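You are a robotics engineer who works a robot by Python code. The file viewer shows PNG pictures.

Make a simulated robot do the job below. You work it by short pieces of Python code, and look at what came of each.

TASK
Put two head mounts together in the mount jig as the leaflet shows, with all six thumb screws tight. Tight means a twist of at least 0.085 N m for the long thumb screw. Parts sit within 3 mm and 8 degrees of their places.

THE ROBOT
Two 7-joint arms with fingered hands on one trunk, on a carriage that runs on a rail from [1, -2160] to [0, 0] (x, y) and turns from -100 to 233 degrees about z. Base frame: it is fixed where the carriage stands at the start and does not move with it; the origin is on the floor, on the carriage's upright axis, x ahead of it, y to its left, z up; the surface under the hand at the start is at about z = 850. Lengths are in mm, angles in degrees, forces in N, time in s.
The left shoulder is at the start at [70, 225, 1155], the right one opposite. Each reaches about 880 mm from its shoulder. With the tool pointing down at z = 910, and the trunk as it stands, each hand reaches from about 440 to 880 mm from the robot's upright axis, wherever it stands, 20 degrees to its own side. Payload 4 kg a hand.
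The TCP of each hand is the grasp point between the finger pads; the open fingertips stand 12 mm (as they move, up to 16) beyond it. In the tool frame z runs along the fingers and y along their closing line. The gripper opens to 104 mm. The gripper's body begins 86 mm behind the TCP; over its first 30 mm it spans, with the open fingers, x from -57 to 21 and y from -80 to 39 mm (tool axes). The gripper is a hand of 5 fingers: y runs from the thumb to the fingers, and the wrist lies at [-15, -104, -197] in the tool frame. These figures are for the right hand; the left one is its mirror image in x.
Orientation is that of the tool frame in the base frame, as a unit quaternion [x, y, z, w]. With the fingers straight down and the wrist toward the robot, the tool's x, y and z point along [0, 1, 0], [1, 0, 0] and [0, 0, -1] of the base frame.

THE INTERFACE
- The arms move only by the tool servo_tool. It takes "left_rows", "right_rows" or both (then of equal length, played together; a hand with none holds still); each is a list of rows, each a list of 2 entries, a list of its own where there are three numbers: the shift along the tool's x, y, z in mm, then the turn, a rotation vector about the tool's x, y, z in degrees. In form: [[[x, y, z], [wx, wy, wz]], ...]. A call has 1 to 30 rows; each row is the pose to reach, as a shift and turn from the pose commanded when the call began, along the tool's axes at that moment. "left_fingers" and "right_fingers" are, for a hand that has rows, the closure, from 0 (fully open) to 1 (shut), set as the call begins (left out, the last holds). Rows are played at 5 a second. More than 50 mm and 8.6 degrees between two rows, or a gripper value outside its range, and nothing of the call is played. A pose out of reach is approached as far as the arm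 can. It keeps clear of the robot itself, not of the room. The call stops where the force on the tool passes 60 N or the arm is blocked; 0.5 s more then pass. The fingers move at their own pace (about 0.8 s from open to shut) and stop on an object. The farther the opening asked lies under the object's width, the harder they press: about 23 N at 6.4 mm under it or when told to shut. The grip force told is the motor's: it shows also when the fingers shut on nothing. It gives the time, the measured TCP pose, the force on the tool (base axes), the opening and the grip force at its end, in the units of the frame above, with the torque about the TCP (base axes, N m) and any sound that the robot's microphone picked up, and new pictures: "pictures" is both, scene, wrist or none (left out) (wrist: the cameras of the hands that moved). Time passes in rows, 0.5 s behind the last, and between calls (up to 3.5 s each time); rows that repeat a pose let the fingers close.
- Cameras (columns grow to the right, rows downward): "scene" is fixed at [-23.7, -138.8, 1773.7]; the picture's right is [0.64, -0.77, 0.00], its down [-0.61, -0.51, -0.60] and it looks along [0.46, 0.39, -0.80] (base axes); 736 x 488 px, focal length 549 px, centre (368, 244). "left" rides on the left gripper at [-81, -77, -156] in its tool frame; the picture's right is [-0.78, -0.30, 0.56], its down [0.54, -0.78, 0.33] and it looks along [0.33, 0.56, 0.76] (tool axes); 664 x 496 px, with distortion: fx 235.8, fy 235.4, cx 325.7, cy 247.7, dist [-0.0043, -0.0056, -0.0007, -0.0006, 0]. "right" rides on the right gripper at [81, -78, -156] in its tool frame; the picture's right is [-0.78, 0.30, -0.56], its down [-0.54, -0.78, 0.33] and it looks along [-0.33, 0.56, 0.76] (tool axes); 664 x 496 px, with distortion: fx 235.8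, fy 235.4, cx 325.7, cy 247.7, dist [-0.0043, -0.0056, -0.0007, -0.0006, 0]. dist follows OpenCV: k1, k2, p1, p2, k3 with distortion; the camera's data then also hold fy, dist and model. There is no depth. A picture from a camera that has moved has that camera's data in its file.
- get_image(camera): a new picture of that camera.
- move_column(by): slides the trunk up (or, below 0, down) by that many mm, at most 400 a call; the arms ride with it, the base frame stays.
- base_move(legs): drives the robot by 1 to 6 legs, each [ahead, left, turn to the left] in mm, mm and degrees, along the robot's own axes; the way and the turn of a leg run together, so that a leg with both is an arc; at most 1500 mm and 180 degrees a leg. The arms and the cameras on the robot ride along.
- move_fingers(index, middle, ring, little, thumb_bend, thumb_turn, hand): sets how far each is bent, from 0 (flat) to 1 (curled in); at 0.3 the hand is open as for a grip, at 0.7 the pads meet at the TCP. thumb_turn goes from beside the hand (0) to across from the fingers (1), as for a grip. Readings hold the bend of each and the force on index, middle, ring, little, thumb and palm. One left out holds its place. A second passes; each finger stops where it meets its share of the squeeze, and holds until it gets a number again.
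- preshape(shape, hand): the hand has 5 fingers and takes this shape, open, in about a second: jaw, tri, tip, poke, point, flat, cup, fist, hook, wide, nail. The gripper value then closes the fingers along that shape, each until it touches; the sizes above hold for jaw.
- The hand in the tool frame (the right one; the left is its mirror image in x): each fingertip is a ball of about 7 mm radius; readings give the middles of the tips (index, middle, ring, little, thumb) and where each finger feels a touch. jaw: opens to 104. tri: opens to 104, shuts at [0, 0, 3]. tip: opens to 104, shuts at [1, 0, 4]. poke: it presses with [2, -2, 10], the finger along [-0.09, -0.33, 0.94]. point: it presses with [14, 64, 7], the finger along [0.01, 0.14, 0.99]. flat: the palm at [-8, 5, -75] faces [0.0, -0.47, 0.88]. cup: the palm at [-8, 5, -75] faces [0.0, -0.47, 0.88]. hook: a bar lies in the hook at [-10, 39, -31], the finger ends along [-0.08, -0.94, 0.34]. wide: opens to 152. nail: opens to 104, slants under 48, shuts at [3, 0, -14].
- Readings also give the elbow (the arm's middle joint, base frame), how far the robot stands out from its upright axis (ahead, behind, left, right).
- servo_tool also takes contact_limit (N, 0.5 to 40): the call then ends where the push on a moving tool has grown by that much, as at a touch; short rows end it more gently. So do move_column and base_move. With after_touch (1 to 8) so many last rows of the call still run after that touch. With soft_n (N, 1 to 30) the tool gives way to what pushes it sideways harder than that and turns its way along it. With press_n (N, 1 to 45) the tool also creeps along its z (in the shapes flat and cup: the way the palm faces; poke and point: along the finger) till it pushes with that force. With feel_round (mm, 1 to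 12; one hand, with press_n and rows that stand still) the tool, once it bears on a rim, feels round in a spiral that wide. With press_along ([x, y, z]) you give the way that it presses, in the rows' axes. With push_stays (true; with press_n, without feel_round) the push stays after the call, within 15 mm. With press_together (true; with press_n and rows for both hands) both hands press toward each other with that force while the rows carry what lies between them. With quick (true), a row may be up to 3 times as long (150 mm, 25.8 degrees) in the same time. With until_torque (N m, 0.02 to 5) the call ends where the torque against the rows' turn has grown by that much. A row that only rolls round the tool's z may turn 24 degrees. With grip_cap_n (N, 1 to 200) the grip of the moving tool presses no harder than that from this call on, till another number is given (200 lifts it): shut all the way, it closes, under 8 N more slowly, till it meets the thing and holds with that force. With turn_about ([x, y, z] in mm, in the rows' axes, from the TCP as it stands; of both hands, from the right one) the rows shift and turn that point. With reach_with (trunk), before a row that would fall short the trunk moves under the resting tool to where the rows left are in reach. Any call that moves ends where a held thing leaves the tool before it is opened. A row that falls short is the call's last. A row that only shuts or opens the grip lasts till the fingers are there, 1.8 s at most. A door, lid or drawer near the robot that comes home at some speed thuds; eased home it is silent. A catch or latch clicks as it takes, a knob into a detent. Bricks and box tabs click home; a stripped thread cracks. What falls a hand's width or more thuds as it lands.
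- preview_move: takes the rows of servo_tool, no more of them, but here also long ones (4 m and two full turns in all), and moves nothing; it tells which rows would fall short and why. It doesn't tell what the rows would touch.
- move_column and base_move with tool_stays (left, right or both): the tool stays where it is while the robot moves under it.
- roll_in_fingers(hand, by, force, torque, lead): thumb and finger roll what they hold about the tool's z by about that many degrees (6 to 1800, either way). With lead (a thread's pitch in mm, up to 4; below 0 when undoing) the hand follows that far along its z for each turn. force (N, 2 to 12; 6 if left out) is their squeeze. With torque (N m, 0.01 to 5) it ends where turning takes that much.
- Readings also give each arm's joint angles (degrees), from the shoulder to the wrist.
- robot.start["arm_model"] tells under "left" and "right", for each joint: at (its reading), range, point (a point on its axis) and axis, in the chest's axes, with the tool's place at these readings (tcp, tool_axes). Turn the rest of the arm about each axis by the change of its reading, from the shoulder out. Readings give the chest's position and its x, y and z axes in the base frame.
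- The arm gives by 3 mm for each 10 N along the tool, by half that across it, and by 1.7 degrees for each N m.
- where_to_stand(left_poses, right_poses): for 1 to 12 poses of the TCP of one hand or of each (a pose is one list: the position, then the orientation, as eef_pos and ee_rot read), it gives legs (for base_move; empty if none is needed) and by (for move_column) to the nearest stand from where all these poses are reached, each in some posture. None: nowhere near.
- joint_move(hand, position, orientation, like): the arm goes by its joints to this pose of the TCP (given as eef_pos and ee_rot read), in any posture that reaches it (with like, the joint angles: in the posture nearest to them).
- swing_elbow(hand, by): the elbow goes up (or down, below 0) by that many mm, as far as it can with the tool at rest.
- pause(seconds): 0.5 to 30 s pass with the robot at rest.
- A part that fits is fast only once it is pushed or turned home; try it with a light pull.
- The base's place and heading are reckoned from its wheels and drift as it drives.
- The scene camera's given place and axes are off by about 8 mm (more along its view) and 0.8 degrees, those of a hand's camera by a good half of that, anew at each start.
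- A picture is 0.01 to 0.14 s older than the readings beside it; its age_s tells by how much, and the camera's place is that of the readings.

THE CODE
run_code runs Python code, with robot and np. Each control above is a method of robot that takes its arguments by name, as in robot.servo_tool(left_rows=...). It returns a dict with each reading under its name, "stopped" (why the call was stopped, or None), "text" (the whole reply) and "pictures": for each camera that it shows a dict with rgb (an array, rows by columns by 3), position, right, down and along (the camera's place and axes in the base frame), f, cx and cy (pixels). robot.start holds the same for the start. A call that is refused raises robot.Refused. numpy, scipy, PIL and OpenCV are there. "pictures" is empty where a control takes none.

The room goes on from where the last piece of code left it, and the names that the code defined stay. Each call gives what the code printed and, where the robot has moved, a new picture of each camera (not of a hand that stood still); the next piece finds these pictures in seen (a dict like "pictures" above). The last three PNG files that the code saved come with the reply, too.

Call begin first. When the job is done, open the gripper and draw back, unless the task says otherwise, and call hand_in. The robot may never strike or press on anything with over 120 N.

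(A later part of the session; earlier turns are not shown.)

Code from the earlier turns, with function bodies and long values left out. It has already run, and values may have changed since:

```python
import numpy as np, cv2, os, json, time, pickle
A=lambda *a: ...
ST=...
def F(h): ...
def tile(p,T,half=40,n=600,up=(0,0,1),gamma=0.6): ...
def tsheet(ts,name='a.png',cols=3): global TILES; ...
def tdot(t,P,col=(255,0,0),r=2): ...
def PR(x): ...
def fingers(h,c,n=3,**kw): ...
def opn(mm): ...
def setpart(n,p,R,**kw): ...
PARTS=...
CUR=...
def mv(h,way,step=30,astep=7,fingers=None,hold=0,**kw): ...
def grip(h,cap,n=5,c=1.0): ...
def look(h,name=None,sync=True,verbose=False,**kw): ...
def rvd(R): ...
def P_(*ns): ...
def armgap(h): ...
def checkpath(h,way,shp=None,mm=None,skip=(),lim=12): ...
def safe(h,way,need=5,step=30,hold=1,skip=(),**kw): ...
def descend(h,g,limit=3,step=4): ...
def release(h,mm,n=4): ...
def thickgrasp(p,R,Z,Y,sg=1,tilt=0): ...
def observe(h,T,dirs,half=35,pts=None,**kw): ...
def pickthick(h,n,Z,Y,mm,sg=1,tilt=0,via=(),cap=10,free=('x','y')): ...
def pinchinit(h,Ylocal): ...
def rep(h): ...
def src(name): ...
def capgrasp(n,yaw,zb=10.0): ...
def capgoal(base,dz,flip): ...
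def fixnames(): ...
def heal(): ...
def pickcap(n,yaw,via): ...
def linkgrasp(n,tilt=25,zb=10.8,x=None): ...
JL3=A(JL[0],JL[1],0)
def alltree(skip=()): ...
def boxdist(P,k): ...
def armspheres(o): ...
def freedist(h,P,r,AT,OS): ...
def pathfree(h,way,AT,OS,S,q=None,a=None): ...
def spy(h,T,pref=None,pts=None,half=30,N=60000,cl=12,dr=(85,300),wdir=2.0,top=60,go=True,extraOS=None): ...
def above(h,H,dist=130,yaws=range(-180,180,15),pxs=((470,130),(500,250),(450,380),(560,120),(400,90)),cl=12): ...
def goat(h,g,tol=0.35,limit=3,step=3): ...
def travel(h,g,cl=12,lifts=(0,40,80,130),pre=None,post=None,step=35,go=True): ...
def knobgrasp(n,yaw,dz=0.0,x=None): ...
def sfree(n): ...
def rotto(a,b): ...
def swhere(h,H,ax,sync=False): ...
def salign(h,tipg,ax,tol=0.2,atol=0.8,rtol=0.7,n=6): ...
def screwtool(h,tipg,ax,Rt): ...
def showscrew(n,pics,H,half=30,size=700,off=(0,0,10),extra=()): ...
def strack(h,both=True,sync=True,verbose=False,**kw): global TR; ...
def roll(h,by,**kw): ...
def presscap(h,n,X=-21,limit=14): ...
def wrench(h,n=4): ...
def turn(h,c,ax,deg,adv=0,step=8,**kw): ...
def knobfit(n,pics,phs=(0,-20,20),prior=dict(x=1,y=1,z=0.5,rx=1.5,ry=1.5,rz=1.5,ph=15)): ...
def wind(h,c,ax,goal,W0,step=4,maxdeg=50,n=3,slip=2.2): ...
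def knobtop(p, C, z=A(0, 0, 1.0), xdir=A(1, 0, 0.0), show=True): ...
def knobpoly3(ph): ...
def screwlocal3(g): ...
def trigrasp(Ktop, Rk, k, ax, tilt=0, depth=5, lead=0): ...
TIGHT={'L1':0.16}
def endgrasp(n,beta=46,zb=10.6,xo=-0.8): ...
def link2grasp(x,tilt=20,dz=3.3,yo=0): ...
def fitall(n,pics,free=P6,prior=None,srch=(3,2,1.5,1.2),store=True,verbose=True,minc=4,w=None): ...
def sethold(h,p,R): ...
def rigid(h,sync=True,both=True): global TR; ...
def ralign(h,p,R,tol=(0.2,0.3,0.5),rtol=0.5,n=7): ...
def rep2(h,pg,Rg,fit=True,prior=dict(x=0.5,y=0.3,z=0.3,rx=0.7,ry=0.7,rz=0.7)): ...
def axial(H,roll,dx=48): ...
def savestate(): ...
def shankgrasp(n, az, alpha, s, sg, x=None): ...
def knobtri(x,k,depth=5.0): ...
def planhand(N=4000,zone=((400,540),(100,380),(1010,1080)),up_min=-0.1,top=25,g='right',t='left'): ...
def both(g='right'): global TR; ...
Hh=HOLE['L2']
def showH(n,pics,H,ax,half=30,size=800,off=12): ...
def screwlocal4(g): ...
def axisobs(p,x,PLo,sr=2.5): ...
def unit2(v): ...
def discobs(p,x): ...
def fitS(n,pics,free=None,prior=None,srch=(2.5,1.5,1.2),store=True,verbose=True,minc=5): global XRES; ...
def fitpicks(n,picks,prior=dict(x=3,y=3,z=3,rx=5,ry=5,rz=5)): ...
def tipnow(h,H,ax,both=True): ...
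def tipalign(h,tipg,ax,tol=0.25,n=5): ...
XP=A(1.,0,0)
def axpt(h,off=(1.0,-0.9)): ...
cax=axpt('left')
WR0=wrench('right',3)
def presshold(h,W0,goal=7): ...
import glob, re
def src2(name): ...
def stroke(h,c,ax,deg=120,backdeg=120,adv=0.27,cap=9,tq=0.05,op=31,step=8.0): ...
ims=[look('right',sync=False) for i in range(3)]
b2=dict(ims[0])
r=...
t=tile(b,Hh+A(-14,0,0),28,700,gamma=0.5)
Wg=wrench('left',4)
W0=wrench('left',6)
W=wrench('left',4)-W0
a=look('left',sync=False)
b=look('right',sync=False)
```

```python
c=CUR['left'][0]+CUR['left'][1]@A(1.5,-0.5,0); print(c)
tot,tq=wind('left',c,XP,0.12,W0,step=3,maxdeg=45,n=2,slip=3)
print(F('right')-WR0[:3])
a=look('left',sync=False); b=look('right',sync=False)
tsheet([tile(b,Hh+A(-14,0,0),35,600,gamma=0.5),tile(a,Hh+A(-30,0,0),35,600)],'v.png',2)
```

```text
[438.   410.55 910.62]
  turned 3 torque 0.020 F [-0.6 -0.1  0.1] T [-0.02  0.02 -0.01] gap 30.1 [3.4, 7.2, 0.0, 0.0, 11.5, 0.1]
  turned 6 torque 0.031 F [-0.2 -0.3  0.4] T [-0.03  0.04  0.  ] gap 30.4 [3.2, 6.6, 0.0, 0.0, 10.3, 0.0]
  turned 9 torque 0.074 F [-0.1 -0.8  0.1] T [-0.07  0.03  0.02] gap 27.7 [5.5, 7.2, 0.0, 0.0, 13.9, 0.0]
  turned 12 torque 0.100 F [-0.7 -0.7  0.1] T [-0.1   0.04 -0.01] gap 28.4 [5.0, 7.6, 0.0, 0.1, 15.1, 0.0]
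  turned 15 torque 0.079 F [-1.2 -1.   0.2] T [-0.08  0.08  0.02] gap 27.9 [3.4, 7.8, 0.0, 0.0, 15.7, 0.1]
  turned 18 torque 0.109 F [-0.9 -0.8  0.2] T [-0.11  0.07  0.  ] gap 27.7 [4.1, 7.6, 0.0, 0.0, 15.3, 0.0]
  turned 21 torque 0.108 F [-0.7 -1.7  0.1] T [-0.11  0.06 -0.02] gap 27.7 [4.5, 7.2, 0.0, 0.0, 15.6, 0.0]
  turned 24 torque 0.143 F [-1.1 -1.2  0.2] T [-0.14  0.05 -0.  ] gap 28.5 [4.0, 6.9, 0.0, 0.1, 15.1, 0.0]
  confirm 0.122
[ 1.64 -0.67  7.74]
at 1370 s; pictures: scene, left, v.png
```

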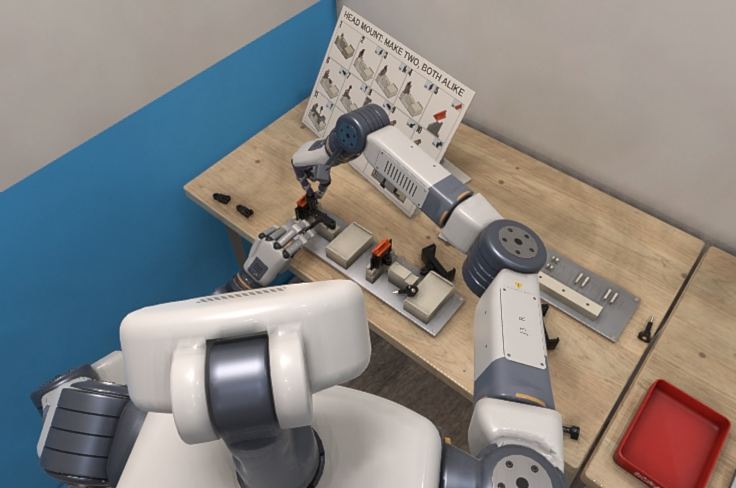

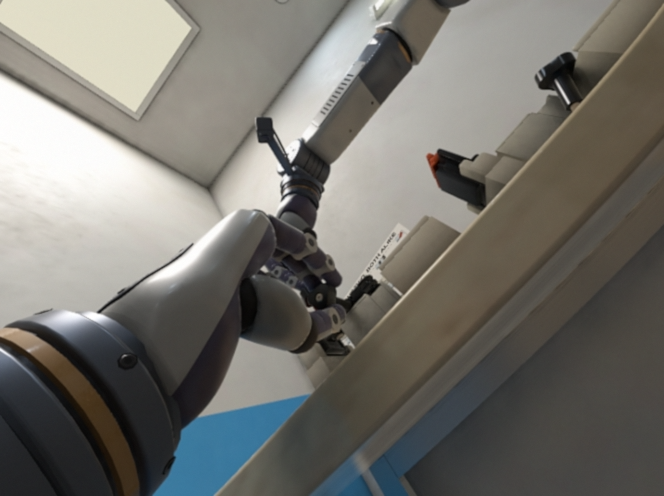

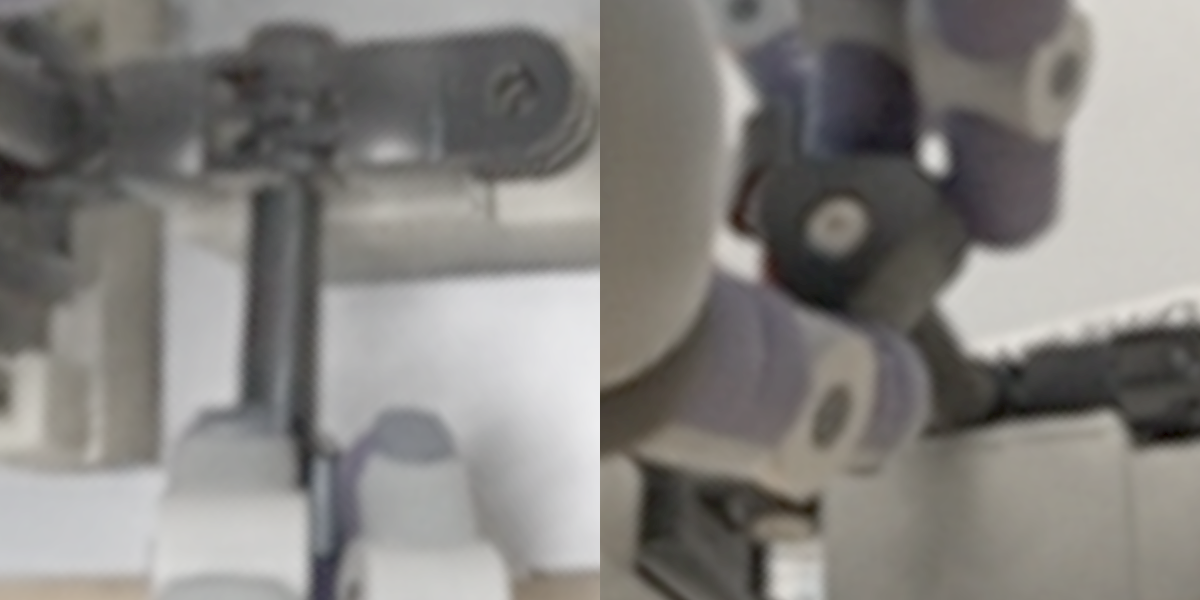

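```python
tot,tq=wind('left',c,XP,0.135,W0,step=2.5,maxdeg=8,n=3,slip=3)
W=wrench('left',6)-W0; print(W.round(3))
turn('left',c,XP,-6,hold=1); print((wrench('left',2)-W0).round(3))
fingers('left',opn(33),4); print((wrench('left',3)-W0).round(3))
print(TIGHT)
```

```text
turned 2 torque 0.144 F [-2.1 -1.9 -0.2] T [-0.15  0.06  0.01] gap 28.4 [4.0, 7.5, 0.0, 0.0, 16.0, 0.1]
  confirm 0.116
  turned 5 torque 0.136 F [-0.5 -2.1  0.1] T [-0.14  0.02 -0.01] gap 25.8 [3.3, 8.7, 0.1, 0.1, 14.9, 0.0]
  confirm 0.121
  turned 8 torque 0.136 F [-2.3 -2.3 -0.1] T [-0.14  0.03  0.02] gap 25.6 [3.3, 9.5, 0.0, 0.0, 15.6, 0.0]
  confirm 0.131
[-2.4  -2.52  0.07 -0.14  0.04  0.  ]
[-2.58 -2.91  0.08 -0.07  0.03 -0.01]
[ 0.07 -0.06 -0.1   0.01  0.03  0.01]
{'L1': 0.16}
at 1394 s; pictures: scene, left
```

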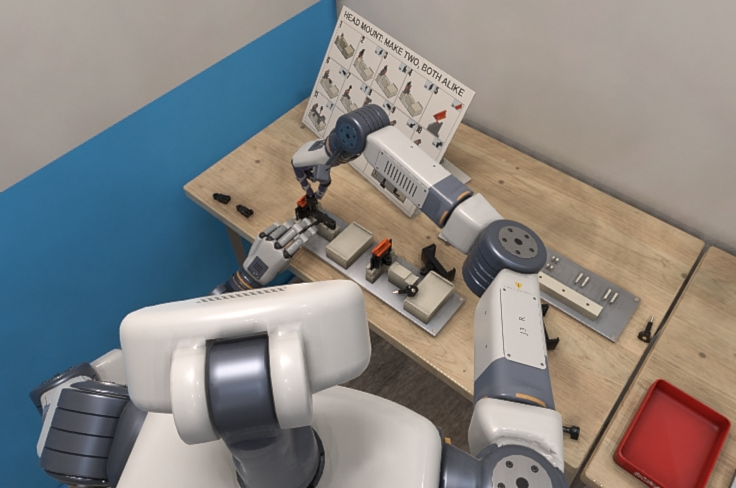

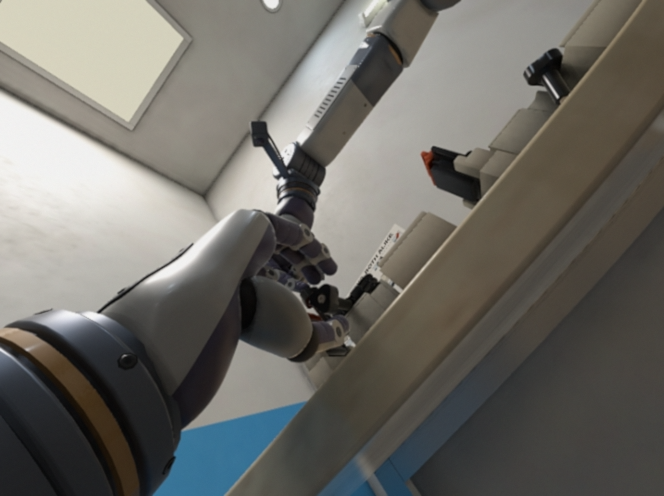

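```python
TIGHT['L2']=0.14
mv('right',CUR['right'][0]+A(0,0,20),step=3,hold=1); print(F('right'))
mv('right',CUR['right'][0]+A(0,0,25),step=10,hold=1)
mv('left',CUR['left'][0]+A(-35,0,0),step=5,hold=1); print(F('left'))
setpart('screw1',Hh,PR(PARTS['screw1'])[1])
a=look('left'); b=look('right')
savestate()
tsheet([tile(b,JL3+A(0,-35,915),55,700,gamma=0.5),tile(a,JL3+A(-10,-35,920),55,700)],'v.png',2)
print(CUR)
```

```text
[ 0.1  0.6 -0.4]
[ 0.1 -0.1 -0.2]
{'left': (array([403.32, 409.21, 910.56]), array([[ 0.01, -0.01,  1.  ],
       [ 0.93, -0.36, -0.01],
       [ 0.36,  0.93,  0.  ]])), 'right': (array([ 488.18,  428.56, 1014.55]), array([[-0.99, -0.17, -0.  ],
       [-0.17,  0.99,  0.01],
       [-0.  ,  0.01, -1.  ]]))}
at 1399 s; pictures: scene, right, left, v.png
```

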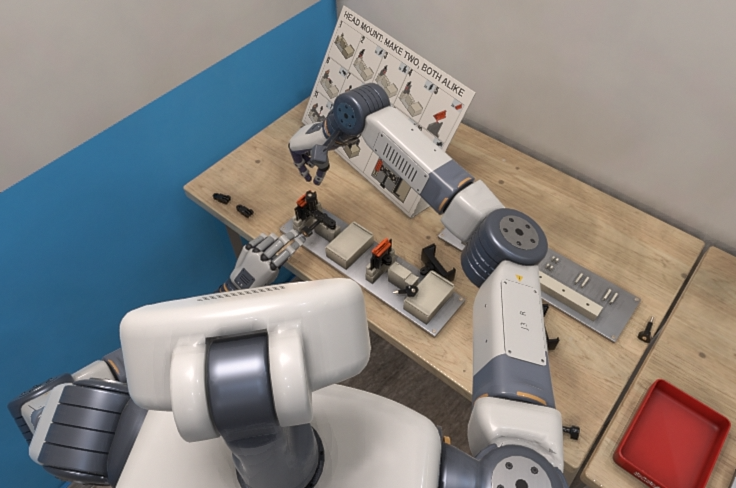

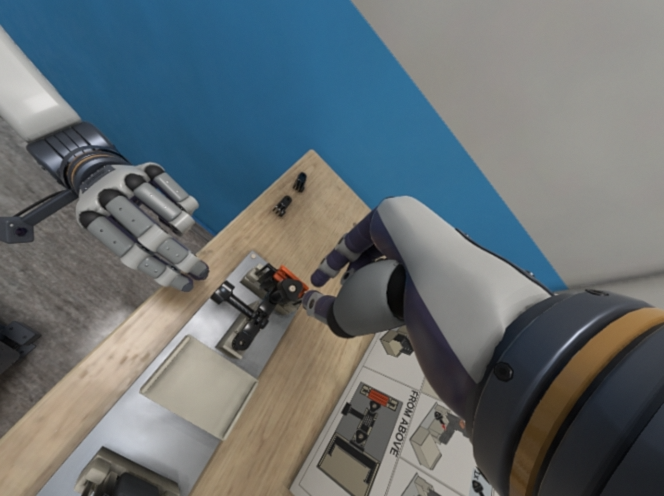

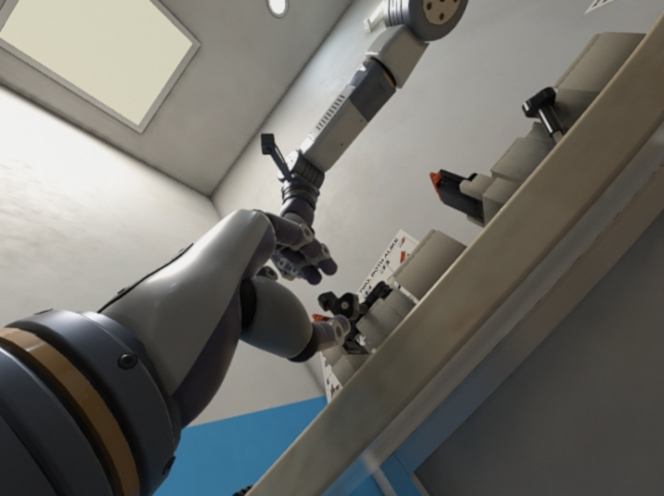

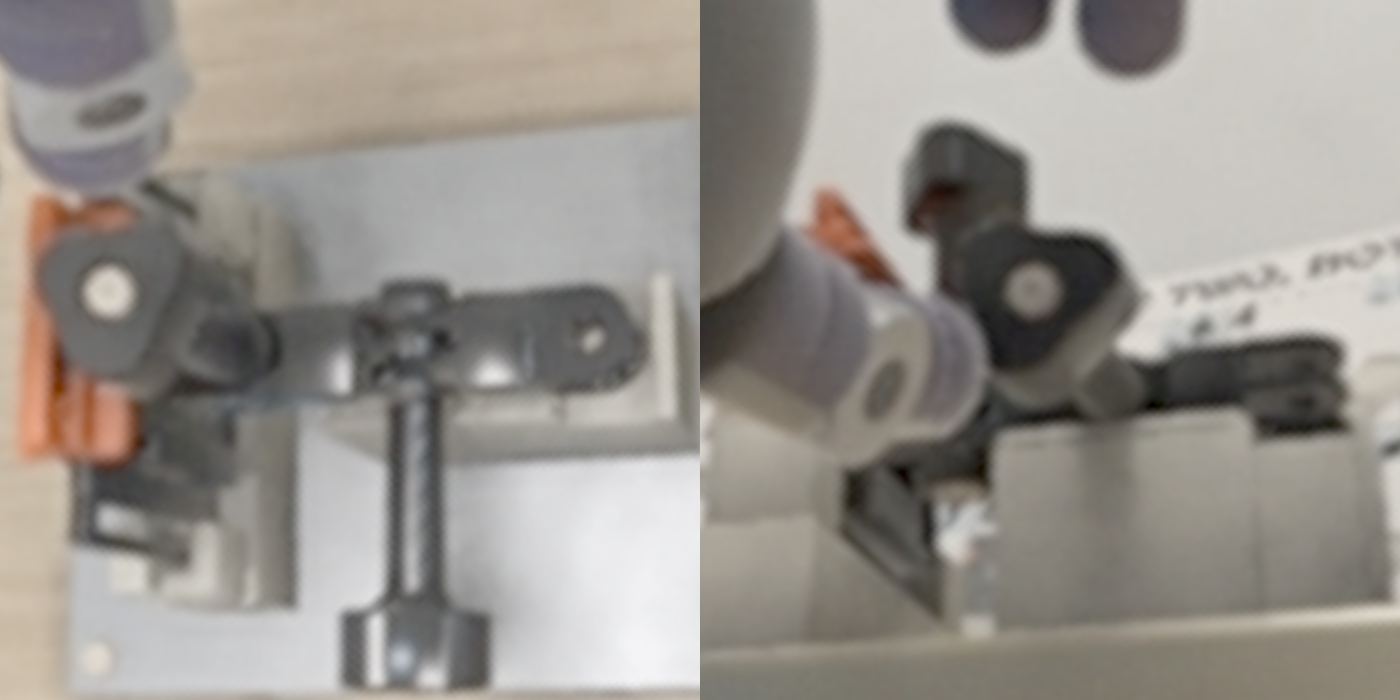

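```python
import linecache
cells={k:''.join(v[2]) for k,v in linecache.cache.items() if re.fullmatch(r'code\d+',k) and len(v)>2}
ks=sorted(cells,key=lambda s:int(s[4:])); print(ks[0],ks[-1],len(ks))
def find(s): print([k for k in ks if s in cells[k]])
for s in ['linkgrasp(','endgrasp(','link2grasp(','shankgrasp(','planhand(','knobgrasp(','trigrasp(','presscap(','axial(','stroke(']: print(s,end=' '); find(s)
def cell(*n):
    for i in n: print('#### ',i); print(cells.get('code%d'%i,'-'))
```

```text
code0 code200 201
linkgrasp( ['code116', 'code117', 'code200']
endgrasp( ['code150', 'code151', 'code200']
link2grasp( ['code153', 'code154', 'code155', 'code156', 'code200']
shankgrasp( ['code166', 'code167', 'code168', 'code169', 'code200']
planhand( ['code170', 'code200']
knobgrasp( ['code127', 'code128', 'code200']
trigrasp( ['code146', 'code200']
presscap( ['code138', 'code200']
axial( ['code165', 'code173', 'code174', 'code200']
stroke( ['code181', 'code182', 'code188', 'code189', 'code190', 'code193', 'code200']
at 1399 s; pictures: none, as the robot has not moved
```

```python
cell(116,117,118,119,120,121,122,123,124,125,126)
```

```text
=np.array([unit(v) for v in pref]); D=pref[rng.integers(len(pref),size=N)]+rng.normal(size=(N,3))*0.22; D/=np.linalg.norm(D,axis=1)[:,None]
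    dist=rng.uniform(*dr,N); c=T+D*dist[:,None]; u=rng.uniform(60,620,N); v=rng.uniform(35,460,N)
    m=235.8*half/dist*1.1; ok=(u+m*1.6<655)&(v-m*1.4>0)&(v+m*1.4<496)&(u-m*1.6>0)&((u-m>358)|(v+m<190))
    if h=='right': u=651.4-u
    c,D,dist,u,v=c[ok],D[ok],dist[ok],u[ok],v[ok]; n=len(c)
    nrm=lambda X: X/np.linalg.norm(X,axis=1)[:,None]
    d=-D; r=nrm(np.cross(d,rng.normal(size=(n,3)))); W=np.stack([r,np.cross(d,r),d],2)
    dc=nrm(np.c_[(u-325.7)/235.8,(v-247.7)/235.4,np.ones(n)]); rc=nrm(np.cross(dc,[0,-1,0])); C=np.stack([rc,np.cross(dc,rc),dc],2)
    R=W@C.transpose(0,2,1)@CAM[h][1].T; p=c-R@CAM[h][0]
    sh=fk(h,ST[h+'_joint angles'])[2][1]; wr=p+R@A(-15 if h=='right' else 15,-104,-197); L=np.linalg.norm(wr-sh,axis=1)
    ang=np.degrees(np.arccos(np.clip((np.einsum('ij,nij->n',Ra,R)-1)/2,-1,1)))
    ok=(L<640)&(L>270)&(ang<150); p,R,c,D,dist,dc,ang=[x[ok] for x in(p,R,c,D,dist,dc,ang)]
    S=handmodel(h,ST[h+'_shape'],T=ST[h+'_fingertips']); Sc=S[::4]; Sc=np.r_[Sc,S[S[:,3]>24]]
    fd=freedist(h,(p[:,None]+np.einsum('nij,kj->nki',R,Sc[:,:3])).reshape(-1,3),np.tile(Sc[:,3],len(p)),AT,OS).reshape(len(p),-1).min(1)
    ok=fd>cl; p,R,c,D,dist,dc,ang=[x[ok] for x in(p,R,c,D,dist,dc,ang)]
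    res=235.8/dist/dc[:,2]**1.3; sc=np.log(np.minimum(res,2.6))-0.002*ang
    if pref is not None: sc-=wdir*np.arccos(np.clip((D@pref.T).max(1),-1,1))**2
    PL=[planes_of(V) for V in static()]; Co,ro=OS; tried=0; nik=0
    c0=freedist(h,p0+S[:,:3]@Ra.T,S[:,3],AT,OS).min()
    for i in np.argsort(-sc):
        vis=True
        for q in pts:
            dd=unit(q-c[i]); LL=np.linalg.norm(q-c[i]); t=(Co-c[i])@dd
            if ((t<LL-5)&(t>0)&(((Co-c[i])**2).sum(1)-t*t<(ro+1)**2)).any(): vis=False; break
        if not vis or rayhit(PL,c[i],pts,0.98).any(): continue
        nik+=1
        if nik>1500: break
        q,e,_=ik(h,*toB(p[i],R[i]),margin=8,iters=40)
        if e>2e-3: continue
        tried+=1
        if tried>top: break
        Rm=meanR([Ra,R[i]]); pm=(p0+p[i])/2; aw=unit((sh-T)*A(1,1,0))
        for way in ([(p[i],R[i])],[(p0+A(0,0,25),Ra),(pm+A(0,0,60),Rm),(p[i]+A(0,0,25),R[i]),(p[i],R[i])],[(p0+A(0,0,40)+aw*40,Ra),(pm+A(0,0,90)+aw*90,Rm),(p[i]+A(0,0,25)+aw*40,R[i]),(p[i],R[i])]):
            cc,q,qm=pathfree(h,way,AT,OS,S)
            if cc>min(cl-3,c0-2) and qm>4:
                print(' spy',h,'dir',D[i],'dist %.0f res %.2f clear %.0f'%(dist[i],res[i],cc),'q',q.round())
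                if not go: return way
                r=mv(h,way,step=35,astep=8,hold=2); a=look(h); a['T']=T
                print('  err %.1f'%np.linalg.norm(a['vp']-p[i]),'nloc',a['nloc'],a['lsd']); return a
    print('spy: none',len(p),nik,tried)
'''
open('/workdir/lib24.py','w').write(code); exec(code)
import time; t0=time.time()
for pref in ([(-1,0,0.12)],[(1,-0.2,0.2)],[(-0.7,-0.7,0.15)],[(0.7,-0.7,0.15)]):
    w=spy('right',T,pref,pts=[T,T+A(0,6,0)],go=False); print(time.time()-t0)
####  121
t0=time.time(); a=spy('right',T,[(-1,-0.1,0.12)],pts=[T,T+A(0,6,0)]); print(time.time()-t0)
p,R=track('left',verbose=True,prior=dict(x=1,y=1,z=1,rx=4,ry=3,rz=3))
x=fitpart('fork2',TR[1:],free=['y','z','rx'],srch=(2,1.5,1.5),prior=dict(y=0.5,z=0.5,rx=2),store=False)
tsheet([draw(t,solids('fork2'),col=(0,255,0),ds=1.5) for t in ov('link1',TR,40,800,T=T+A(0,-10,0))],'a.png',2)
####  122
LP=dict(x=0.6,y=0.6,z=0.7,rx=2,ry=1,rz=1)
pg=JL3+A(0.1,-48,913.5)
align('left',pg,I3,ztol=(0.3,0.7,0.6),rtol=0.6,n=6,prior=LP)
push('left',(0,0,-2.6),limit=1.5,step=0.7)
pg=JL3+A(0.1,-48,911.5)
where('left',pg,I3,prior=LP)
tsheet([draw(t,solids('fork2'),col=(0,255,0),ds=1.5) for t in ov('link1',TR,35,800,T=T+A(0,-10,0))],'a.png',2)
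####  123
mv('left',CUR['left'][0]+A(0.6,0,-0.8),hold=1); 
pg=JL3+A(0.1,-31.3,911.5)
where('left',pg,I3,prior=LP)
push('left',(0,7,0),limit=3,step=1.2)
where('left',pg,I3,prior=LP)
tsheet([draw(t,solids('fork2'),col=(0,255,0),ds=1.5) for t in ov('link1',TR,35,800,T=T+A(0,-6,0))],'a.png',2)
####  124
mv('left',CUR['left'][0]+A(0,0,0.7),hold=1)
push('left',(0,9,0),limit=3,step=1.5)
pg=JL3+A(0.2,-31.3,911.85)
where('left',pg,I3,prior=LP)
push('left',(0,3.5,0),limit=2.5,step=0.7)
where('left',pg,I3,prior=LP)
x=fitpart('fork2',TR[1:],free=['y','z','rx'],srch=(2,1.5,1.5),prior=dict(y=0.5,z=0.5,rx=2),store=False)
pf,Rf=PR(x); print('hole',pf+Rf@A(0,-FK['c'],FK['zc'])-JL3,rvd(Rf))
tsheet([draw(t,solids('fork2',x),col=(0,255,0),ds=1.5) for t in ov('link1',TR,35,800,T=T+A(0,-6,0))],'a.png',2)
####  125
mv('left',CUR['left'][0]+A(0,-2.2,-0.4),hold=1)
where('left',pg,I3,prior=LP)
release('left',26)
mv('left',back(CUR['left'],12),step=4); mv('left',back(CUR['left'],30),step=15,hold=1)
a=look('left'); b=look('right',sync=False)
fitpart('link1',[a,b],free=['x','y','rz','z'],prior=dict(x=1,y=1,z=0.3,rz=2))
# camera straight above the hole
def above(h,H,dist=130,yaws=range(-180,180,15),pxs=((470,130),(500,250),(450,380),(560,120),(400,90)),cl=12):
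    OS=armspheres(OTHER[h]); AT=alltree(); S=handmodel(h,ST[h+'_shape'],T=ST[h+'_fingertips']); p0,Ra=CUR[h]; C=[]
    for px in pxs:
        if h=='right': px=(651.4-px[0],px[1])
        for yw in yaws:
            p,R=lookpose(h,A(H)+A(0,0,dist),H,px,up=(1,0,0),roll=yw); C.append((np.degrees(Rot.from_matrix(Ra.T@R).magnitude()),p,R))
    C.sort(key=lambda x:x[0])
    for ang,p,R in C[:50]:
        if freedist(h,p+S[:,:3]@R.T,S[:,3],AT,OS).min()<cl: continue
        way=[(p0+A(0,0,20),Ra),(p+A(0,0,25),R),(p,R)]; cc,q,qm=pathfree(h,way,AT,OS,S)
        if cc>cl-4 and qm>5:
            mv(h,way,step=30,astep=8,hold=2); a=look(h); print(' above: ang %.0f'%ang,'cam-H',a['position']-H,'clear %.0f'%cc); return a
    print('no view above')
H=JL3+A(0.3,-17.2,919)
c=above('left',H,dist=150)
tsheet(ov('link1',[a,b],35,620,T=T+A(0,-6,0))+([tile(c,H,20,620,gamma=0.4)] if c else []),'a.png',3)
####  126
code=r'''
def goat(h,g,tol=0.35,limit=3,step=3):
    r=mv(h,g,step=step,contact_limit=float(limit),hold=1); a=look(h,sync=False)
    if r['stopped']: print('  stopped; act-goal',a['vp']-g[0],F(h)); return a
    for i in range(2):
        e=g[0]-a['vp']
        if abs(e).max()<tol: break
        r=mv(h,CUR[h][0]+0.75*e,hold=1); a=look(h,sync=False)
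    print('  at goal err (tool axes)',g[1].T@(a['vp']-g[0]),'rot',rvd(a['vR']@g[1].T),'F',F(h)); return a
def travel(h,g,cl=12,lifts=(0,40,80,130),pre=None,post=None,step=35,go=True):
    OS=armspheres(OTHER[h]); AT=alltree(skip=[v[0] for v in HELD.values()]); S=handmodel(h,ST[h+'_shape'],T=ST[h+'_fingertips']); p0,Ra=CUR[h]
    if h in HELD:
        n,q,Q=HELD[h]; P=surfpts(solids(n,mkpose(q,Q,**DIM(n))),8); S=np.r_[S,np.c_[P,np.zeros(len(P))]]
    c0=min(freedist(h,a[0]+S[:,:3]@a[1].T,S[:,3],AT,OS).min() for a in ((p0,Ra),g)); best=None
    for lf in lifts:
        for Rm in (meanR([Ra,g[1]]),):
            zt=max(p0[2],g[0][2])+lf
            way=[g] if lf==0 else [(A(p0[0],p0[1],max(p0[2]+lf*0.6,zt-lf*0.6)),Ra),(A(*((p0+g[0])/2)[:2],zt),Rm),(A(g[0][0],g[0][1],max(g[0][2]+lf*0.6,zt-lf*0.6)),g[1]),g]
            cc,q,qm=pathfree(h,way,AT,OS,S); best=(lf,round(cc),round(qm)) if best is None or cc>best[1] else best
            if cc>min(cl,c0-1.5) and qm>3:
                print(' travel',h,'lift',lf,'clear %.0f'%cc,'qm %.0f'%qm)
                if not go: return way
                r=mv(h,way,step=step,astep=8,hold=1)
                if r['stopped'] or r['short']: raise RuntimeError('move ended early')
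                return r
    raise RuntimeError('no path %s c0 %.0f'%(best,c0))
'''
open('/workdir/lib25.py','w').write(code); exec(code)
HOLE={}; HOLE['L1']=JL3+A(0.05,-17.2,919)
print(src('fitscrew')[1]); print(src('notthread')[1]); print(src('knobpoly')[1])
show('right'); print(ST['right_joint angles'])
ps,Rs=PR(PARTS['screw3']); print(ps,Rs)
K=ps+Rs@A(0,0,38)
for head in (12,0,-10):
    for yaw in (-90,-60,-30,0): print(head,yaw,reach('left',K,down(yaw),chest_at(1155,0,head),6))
at 1399 s; pictures: none, as the robot has not moved
```

```python
cell(127,128,129,130,131,132,133,134,135,136)
```

```text
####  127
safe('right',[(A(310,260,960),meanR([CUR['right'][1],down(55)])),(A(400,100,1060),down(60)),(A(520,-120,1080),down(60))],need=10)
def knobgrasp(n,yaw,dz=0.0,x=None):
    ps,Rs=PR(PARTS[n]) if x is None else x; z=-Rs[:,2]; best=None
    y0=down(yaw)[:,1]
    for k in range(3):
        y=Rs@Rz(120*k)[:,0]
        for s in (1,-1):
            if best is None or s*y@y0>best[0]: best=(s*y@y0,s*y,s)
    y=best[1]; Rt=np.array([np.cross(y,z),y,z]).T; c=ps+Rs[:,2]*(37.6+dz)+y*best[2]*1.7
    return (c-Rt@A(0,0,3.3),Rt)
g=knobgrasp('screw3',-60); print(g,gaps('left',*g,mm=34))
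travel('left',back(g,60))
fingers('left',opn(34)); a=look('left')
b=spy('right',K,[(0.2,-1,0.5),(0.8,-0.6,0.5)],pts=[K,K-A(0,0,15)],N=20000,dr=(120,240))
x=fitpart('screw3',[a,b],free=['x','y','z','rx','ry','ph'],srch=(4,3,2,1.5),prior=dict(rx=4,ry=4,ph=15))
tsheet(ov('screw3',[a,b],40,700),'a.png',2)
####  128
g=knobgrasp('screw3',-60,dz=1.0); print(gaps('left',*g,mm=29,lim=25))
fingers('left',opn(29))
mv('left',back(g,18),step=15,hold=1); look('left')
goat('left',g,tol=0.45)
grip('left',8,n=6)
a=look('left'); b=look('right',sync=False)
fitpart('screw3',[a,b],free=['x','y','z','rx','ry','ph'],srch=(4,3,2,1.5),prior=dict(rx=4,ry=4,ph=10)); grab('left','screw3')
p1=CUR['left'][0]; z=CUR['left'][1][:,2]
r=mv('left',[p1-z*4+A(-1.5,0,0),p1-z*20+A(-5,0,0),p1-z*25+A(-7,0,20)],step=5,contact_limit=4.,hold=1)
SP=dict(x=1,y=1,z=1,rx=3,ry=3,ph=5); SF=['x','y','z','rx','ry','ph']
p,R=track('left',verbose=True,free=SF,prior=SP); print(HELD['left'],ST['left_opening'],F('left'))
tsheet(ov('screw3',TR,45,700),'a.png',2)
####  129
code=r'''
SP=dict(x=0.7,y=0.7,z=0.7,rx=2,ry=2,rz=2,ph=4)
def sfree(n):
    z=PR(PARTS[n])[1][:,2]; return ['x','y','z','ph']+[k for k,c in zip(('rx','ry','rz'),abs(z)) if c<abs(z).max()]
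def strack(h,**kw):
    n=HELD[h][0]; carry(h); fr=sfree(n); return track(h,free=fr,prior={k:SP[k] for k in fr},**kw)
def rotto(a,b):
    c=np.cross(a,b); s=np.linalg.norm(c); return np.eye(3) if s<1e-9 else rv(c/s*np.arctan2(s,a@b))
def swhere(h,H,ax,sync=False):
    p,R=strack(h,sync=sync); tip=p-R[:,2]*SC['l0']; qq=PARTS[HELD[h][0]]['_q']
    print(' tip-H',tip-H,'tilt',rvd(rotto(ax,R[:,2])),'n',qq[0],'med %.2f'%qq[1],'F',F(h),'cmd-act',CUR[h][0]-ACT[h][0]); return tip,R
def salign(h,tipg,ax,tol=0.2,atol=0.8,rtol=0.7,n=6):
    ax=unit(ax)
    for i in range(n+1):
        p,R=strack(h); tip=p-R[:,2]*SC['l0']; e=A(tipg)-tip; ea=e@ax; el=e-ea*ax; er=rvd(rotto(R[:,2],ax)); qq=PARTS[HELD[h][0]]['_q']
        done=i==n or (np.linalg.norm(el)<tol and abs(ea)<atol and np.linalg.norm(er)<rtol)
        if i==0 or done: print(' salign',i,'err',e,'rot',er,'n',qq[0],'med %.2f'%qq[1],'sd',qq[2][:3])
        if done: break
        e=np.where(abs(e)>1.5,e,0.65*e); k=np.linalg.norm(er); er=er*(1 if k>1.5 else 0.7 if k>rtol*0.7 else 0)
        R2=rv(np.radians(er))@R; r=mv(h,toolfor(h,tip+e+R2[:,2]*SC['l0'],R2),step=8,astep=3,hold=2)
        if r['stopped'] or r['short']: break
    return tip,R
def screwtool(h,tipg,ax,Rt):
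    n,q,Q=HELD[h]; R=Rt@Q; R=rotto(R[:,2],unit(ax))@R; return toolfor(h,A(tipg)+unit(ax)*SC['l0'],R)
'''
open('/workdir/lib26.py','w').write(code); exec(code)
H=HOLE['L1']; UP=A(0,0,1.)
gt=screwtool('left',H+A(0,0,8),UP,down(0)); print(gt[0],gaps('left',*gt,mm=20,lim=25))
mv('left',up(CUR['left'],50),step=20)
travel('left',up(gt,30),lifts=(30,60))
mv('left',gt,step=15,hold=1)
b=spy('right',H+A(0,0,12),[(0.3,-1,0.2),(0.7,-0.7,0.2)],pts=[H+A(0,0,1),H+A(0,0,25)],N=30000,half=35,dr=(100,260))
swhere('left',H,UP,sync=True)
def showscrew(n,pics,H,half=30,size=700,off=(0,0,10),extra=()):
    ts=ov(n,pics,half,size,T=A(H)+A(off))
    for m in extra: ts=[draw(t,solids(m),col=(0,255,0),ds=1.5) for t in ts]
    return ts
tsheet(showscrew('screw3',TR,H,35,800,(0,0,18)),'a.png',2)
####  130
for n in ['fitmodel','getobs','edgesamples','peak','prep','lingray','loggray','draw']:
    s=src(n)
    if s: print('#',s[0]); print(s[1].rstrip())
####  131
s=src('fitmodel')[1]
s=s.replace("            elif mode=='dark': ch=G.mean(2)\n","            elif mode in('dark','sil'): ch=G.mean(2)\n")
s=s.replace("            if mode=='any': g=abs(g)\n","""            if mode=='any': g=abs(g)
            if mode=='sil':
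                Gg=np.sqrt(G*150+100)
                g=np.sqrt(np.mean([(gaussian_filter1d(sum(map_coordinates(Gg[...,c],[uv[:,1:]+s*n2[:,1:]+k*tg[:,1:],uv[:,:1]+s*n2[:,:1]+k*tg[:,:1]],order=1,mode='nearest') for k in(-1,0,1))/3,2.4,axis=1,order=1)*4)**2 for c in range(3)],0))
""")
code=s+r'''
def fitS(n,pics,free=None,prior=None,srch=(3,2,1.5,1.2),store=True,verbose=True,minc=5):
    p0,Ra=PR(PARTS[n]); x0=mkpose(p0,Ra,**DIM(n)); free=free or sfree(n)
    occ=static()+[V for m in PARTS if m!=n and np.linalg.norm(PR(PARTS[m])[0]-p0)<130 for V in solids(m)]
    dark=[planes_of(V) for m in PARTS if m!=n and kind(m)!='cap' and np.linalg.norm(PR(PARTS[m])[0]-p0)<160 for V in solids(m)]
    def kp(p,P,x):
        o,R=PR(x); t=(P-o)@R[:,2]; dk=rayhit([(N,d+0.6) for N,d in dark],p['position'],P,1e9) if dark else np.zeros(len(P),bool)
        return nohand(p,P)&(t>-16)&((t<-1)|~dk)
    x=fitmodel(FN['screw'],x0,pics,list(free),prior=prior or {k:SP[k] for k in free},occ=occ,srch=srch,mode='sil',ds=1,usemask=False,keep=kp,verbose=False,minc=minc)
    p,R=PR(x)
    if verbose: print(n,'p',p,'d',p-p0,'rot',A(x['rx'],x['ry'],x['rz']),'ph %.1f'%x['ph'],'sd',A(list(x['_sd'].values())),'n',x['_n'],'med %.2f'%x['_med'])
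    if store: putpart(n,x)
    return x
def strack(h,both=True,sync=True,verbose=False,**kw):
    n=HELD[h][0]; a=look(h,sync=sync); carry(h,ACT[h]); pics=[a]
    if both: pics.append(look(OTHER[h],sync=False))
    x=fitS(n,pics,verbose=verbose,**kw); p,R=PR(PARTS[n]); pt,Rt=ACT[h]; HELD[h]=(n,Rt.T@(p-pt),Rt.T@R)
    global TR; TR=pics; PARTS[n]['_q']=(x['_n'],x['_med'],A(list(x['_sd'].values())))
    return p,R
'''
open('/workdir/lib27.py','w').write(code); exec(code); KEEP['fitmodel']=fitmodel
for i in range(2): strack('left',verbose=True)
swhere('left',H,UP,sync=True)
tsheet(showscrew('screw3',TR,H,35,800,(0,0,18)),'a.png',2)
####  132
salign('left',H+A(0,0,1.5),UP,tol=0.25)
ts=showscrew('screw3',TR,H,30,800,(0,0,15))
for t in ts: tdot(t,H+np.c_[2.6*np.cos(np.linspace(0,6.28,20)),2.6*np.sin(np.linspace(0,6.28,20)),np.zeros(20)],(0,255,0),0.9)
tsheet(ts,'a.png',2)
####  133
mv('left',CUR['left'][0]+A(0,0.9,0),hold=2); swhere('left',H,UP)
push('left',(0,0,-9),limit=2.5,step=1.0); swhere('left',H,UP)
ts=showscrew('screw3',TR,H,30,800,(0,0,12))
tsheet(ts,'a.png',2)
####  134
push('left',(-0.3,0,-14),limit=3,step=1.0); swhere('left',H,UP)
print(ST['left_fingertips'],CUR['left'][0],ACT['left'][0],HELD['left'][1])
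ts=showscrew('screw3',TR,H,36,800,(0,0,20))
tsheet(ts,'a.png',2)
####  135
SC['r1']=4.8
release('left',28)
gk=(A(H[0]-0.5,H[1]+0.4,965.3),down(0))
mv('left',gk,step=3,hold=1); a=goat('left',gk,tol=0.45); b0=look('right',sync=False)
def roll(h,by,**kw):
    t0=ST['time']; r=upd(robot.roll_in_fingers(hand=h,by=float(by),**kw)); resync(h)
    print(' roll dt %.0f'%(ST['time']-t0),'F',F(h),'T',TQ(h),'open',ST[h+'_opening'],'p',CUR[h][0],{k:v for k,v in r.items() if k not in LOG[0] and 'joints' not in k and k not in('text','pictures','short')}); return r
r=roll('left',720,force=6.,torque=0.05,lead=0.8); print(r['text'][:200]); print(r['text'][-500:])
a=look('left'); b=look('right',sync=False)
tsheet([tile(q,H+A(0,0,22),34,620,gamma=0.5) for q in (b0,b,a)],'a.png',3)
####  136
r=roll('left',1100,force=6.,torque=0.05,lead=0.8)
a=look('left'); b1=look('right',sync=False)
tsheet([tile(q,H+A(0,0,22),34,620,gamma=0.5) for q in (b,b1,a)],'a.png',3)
at 1399 s; pictures: none, as the robot has not moved
```

```python
cell(146,147,151,152,153,154,155,156,157)
```

```text
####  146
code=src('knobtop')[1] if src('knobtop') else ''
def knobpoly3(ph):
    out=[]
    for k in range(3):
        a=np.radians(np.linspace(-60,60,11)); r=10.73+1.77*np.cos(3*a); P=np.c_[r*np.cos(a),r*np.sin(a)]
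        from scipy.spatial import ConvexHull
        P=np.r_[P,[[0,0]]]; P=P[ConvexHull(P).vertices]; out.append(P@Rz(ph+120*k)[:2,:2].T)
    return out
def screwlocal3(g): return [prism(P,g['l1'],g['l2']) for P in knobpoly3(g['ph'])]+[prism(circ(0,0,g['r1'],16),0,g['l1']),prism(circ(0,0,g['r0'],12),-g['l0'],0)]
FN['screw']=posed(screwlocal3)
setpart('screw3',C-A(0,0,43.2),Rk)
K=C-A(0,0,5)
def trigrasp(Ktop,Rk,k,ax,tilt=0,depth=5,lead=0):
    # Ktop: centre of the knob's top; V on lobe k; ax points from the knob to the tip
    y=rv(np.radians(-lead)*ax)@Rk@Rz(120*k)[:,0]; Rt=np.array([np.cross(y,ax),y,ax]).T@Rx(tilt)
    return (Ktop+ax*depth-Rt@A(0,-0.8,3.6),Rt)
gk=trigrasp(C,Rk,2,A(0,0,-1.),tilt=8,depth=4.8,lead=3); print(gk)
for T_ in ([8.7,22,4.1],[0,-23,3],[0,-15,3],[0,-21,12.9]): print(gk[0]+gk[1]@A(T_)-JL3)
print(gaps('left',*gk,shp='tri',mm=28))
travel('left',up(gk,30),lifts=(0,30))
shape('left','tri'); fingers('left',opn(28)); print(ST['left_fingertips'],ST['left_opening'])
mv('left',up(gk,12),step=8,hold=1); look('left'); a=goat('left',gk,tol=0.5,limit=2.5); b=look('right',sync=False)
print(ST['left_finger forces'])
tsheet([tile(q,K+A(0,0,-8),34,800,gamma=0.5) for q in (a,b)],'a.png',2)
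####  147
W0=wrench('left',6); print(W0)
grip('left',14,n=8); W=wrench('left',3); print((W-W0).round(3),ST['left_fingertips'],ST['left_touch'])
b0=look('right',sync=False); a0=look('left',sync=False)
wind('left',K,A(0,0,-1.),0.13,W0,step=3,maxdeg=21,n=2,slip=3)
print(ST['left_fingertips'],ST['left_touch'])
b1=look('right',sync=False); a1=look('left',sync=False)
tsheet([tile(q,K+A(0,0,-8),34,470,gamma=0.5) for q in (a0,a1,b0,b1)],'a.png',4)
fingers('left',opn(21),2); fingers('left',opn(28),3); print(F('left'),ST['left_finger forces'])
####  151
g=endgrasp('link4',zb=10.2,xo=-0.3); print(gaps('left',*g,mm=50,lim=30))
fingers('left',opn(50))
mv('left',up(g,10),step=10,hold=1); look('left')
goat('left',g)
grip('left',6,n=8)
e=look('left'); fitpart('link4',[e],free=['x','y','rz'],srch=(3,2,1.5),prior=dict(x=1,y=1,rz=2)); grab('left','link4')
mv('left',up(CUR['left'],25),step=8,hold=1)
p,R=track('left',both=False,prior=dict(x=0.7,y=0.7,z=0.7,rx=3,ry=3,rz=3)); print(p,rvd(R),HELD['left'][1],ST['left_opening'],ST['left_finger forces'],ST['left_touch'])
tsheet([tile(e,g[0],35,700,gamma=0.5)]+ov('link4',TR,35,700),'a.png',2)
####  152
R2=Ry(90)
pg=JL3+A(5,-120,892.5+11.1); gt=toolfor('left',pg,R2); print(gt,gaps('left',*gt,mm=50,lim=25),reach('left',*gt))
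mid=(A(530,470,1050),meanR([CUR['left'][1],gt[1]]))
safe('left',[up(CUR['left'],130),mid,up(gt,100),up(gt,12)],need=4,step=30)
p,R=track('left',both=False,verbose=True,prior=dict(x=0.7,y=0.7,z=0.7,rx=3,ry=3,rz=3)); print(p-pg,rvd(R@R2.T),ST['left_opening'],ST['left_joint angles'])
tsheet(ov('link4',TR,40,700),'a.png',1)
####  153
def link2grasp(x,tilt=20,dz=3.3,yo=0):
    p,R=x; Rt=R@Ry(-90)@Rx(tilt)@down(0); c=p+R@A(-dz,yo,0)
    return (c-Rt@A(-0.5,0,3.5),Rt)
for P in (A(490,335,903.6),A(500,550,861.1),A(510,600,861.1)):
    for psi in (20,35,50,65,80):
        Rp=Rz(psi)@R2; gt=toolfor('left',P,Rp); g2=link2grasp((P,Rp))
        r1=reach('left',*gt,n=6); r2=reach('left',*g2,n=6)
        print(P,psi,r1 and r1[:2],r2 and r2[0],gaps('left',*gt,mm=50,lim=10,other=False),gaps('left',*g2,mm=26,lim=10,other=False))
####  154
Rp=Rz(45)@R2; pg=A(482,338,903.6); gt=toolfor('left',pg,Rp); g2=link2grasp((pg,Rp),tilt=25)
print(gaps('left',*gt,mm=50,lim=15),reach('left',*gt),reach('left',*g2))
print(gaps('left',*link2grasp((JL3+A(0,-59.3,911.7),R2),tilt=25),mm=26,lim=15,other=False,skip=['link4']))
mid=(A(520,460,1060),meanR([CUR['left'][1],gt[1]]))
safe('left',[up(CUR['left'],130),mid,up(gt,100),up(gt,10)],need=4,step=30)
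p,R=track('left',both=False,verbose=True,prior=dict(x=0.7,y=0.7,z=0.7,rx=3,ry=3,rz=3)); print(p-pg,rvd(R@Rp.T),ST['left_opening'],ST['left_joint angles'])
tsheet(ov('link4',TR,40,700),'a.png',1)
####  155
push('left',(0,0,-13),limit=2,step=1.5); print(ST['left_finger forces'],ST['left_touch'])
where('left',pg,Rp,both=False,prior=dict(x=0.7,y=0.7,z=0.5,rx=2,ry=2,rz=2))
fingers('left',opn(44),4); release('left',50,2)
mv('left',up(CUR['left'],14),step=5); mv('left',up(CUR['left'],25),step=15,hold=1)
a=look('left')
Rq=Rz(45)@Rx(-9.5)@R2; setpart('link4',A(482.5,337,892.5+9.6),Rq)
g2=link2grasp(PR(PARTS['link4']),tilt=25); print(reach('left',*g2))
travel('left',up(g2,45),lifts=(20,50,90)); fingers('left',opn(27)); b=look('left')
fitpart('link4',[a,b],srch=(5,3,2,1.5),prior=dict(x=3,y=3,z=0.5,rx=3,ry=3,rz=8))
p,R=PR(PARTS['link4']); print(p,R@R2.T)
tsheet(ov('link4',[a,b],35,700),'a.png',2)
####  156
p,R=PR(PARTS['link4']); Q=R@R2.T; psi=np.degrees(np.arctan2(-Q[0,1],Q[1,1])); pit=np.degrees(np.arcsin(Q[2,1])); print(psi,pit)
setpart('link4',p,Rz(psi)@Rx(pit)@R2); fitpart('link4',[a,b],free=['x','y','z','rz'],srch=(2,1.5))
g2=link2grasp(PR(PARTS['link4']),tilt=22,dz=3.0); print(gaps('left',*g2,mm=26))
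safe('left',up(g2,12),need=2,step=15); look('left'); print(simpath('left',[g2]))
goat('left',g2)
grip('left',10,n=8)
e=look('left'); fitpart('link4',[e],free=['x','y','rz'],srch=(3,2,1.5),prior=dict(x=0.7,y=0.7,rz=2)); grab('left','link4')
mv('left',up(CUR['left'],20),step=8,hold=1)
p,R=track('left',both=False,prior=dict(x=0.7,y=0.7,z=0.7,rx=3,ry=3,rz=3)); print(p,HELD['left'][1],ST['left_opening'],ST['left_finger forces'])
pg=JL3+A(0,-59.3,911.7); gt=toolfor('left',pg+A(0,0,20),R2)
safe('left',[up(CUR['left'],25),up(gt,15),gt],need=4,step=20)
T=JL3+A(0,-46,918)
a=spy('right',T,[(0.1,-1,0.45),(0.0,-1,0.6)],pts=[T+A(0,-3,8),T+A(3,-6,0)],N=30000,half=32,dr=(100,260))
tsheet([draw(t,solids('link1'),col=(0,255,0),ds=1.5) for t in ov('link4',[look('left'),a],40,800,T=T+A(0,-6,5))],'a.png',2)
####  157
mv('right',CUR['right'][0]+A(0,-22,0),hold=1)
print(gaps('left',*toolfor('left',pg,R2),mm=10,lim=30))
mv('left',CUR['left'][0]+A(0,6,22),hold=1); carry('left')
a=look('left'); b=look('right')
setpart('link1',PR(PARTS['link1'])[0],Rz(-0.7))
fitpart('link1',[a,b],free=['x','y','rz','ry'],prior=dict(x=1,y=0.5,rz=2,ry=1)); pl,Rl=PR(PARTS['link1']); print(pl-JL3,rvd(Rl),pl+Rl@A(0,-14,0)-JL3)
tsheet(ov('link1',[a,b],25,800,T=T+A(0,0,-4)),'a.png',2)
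at 1399 s; pictures: none, as the robot has not moved
```

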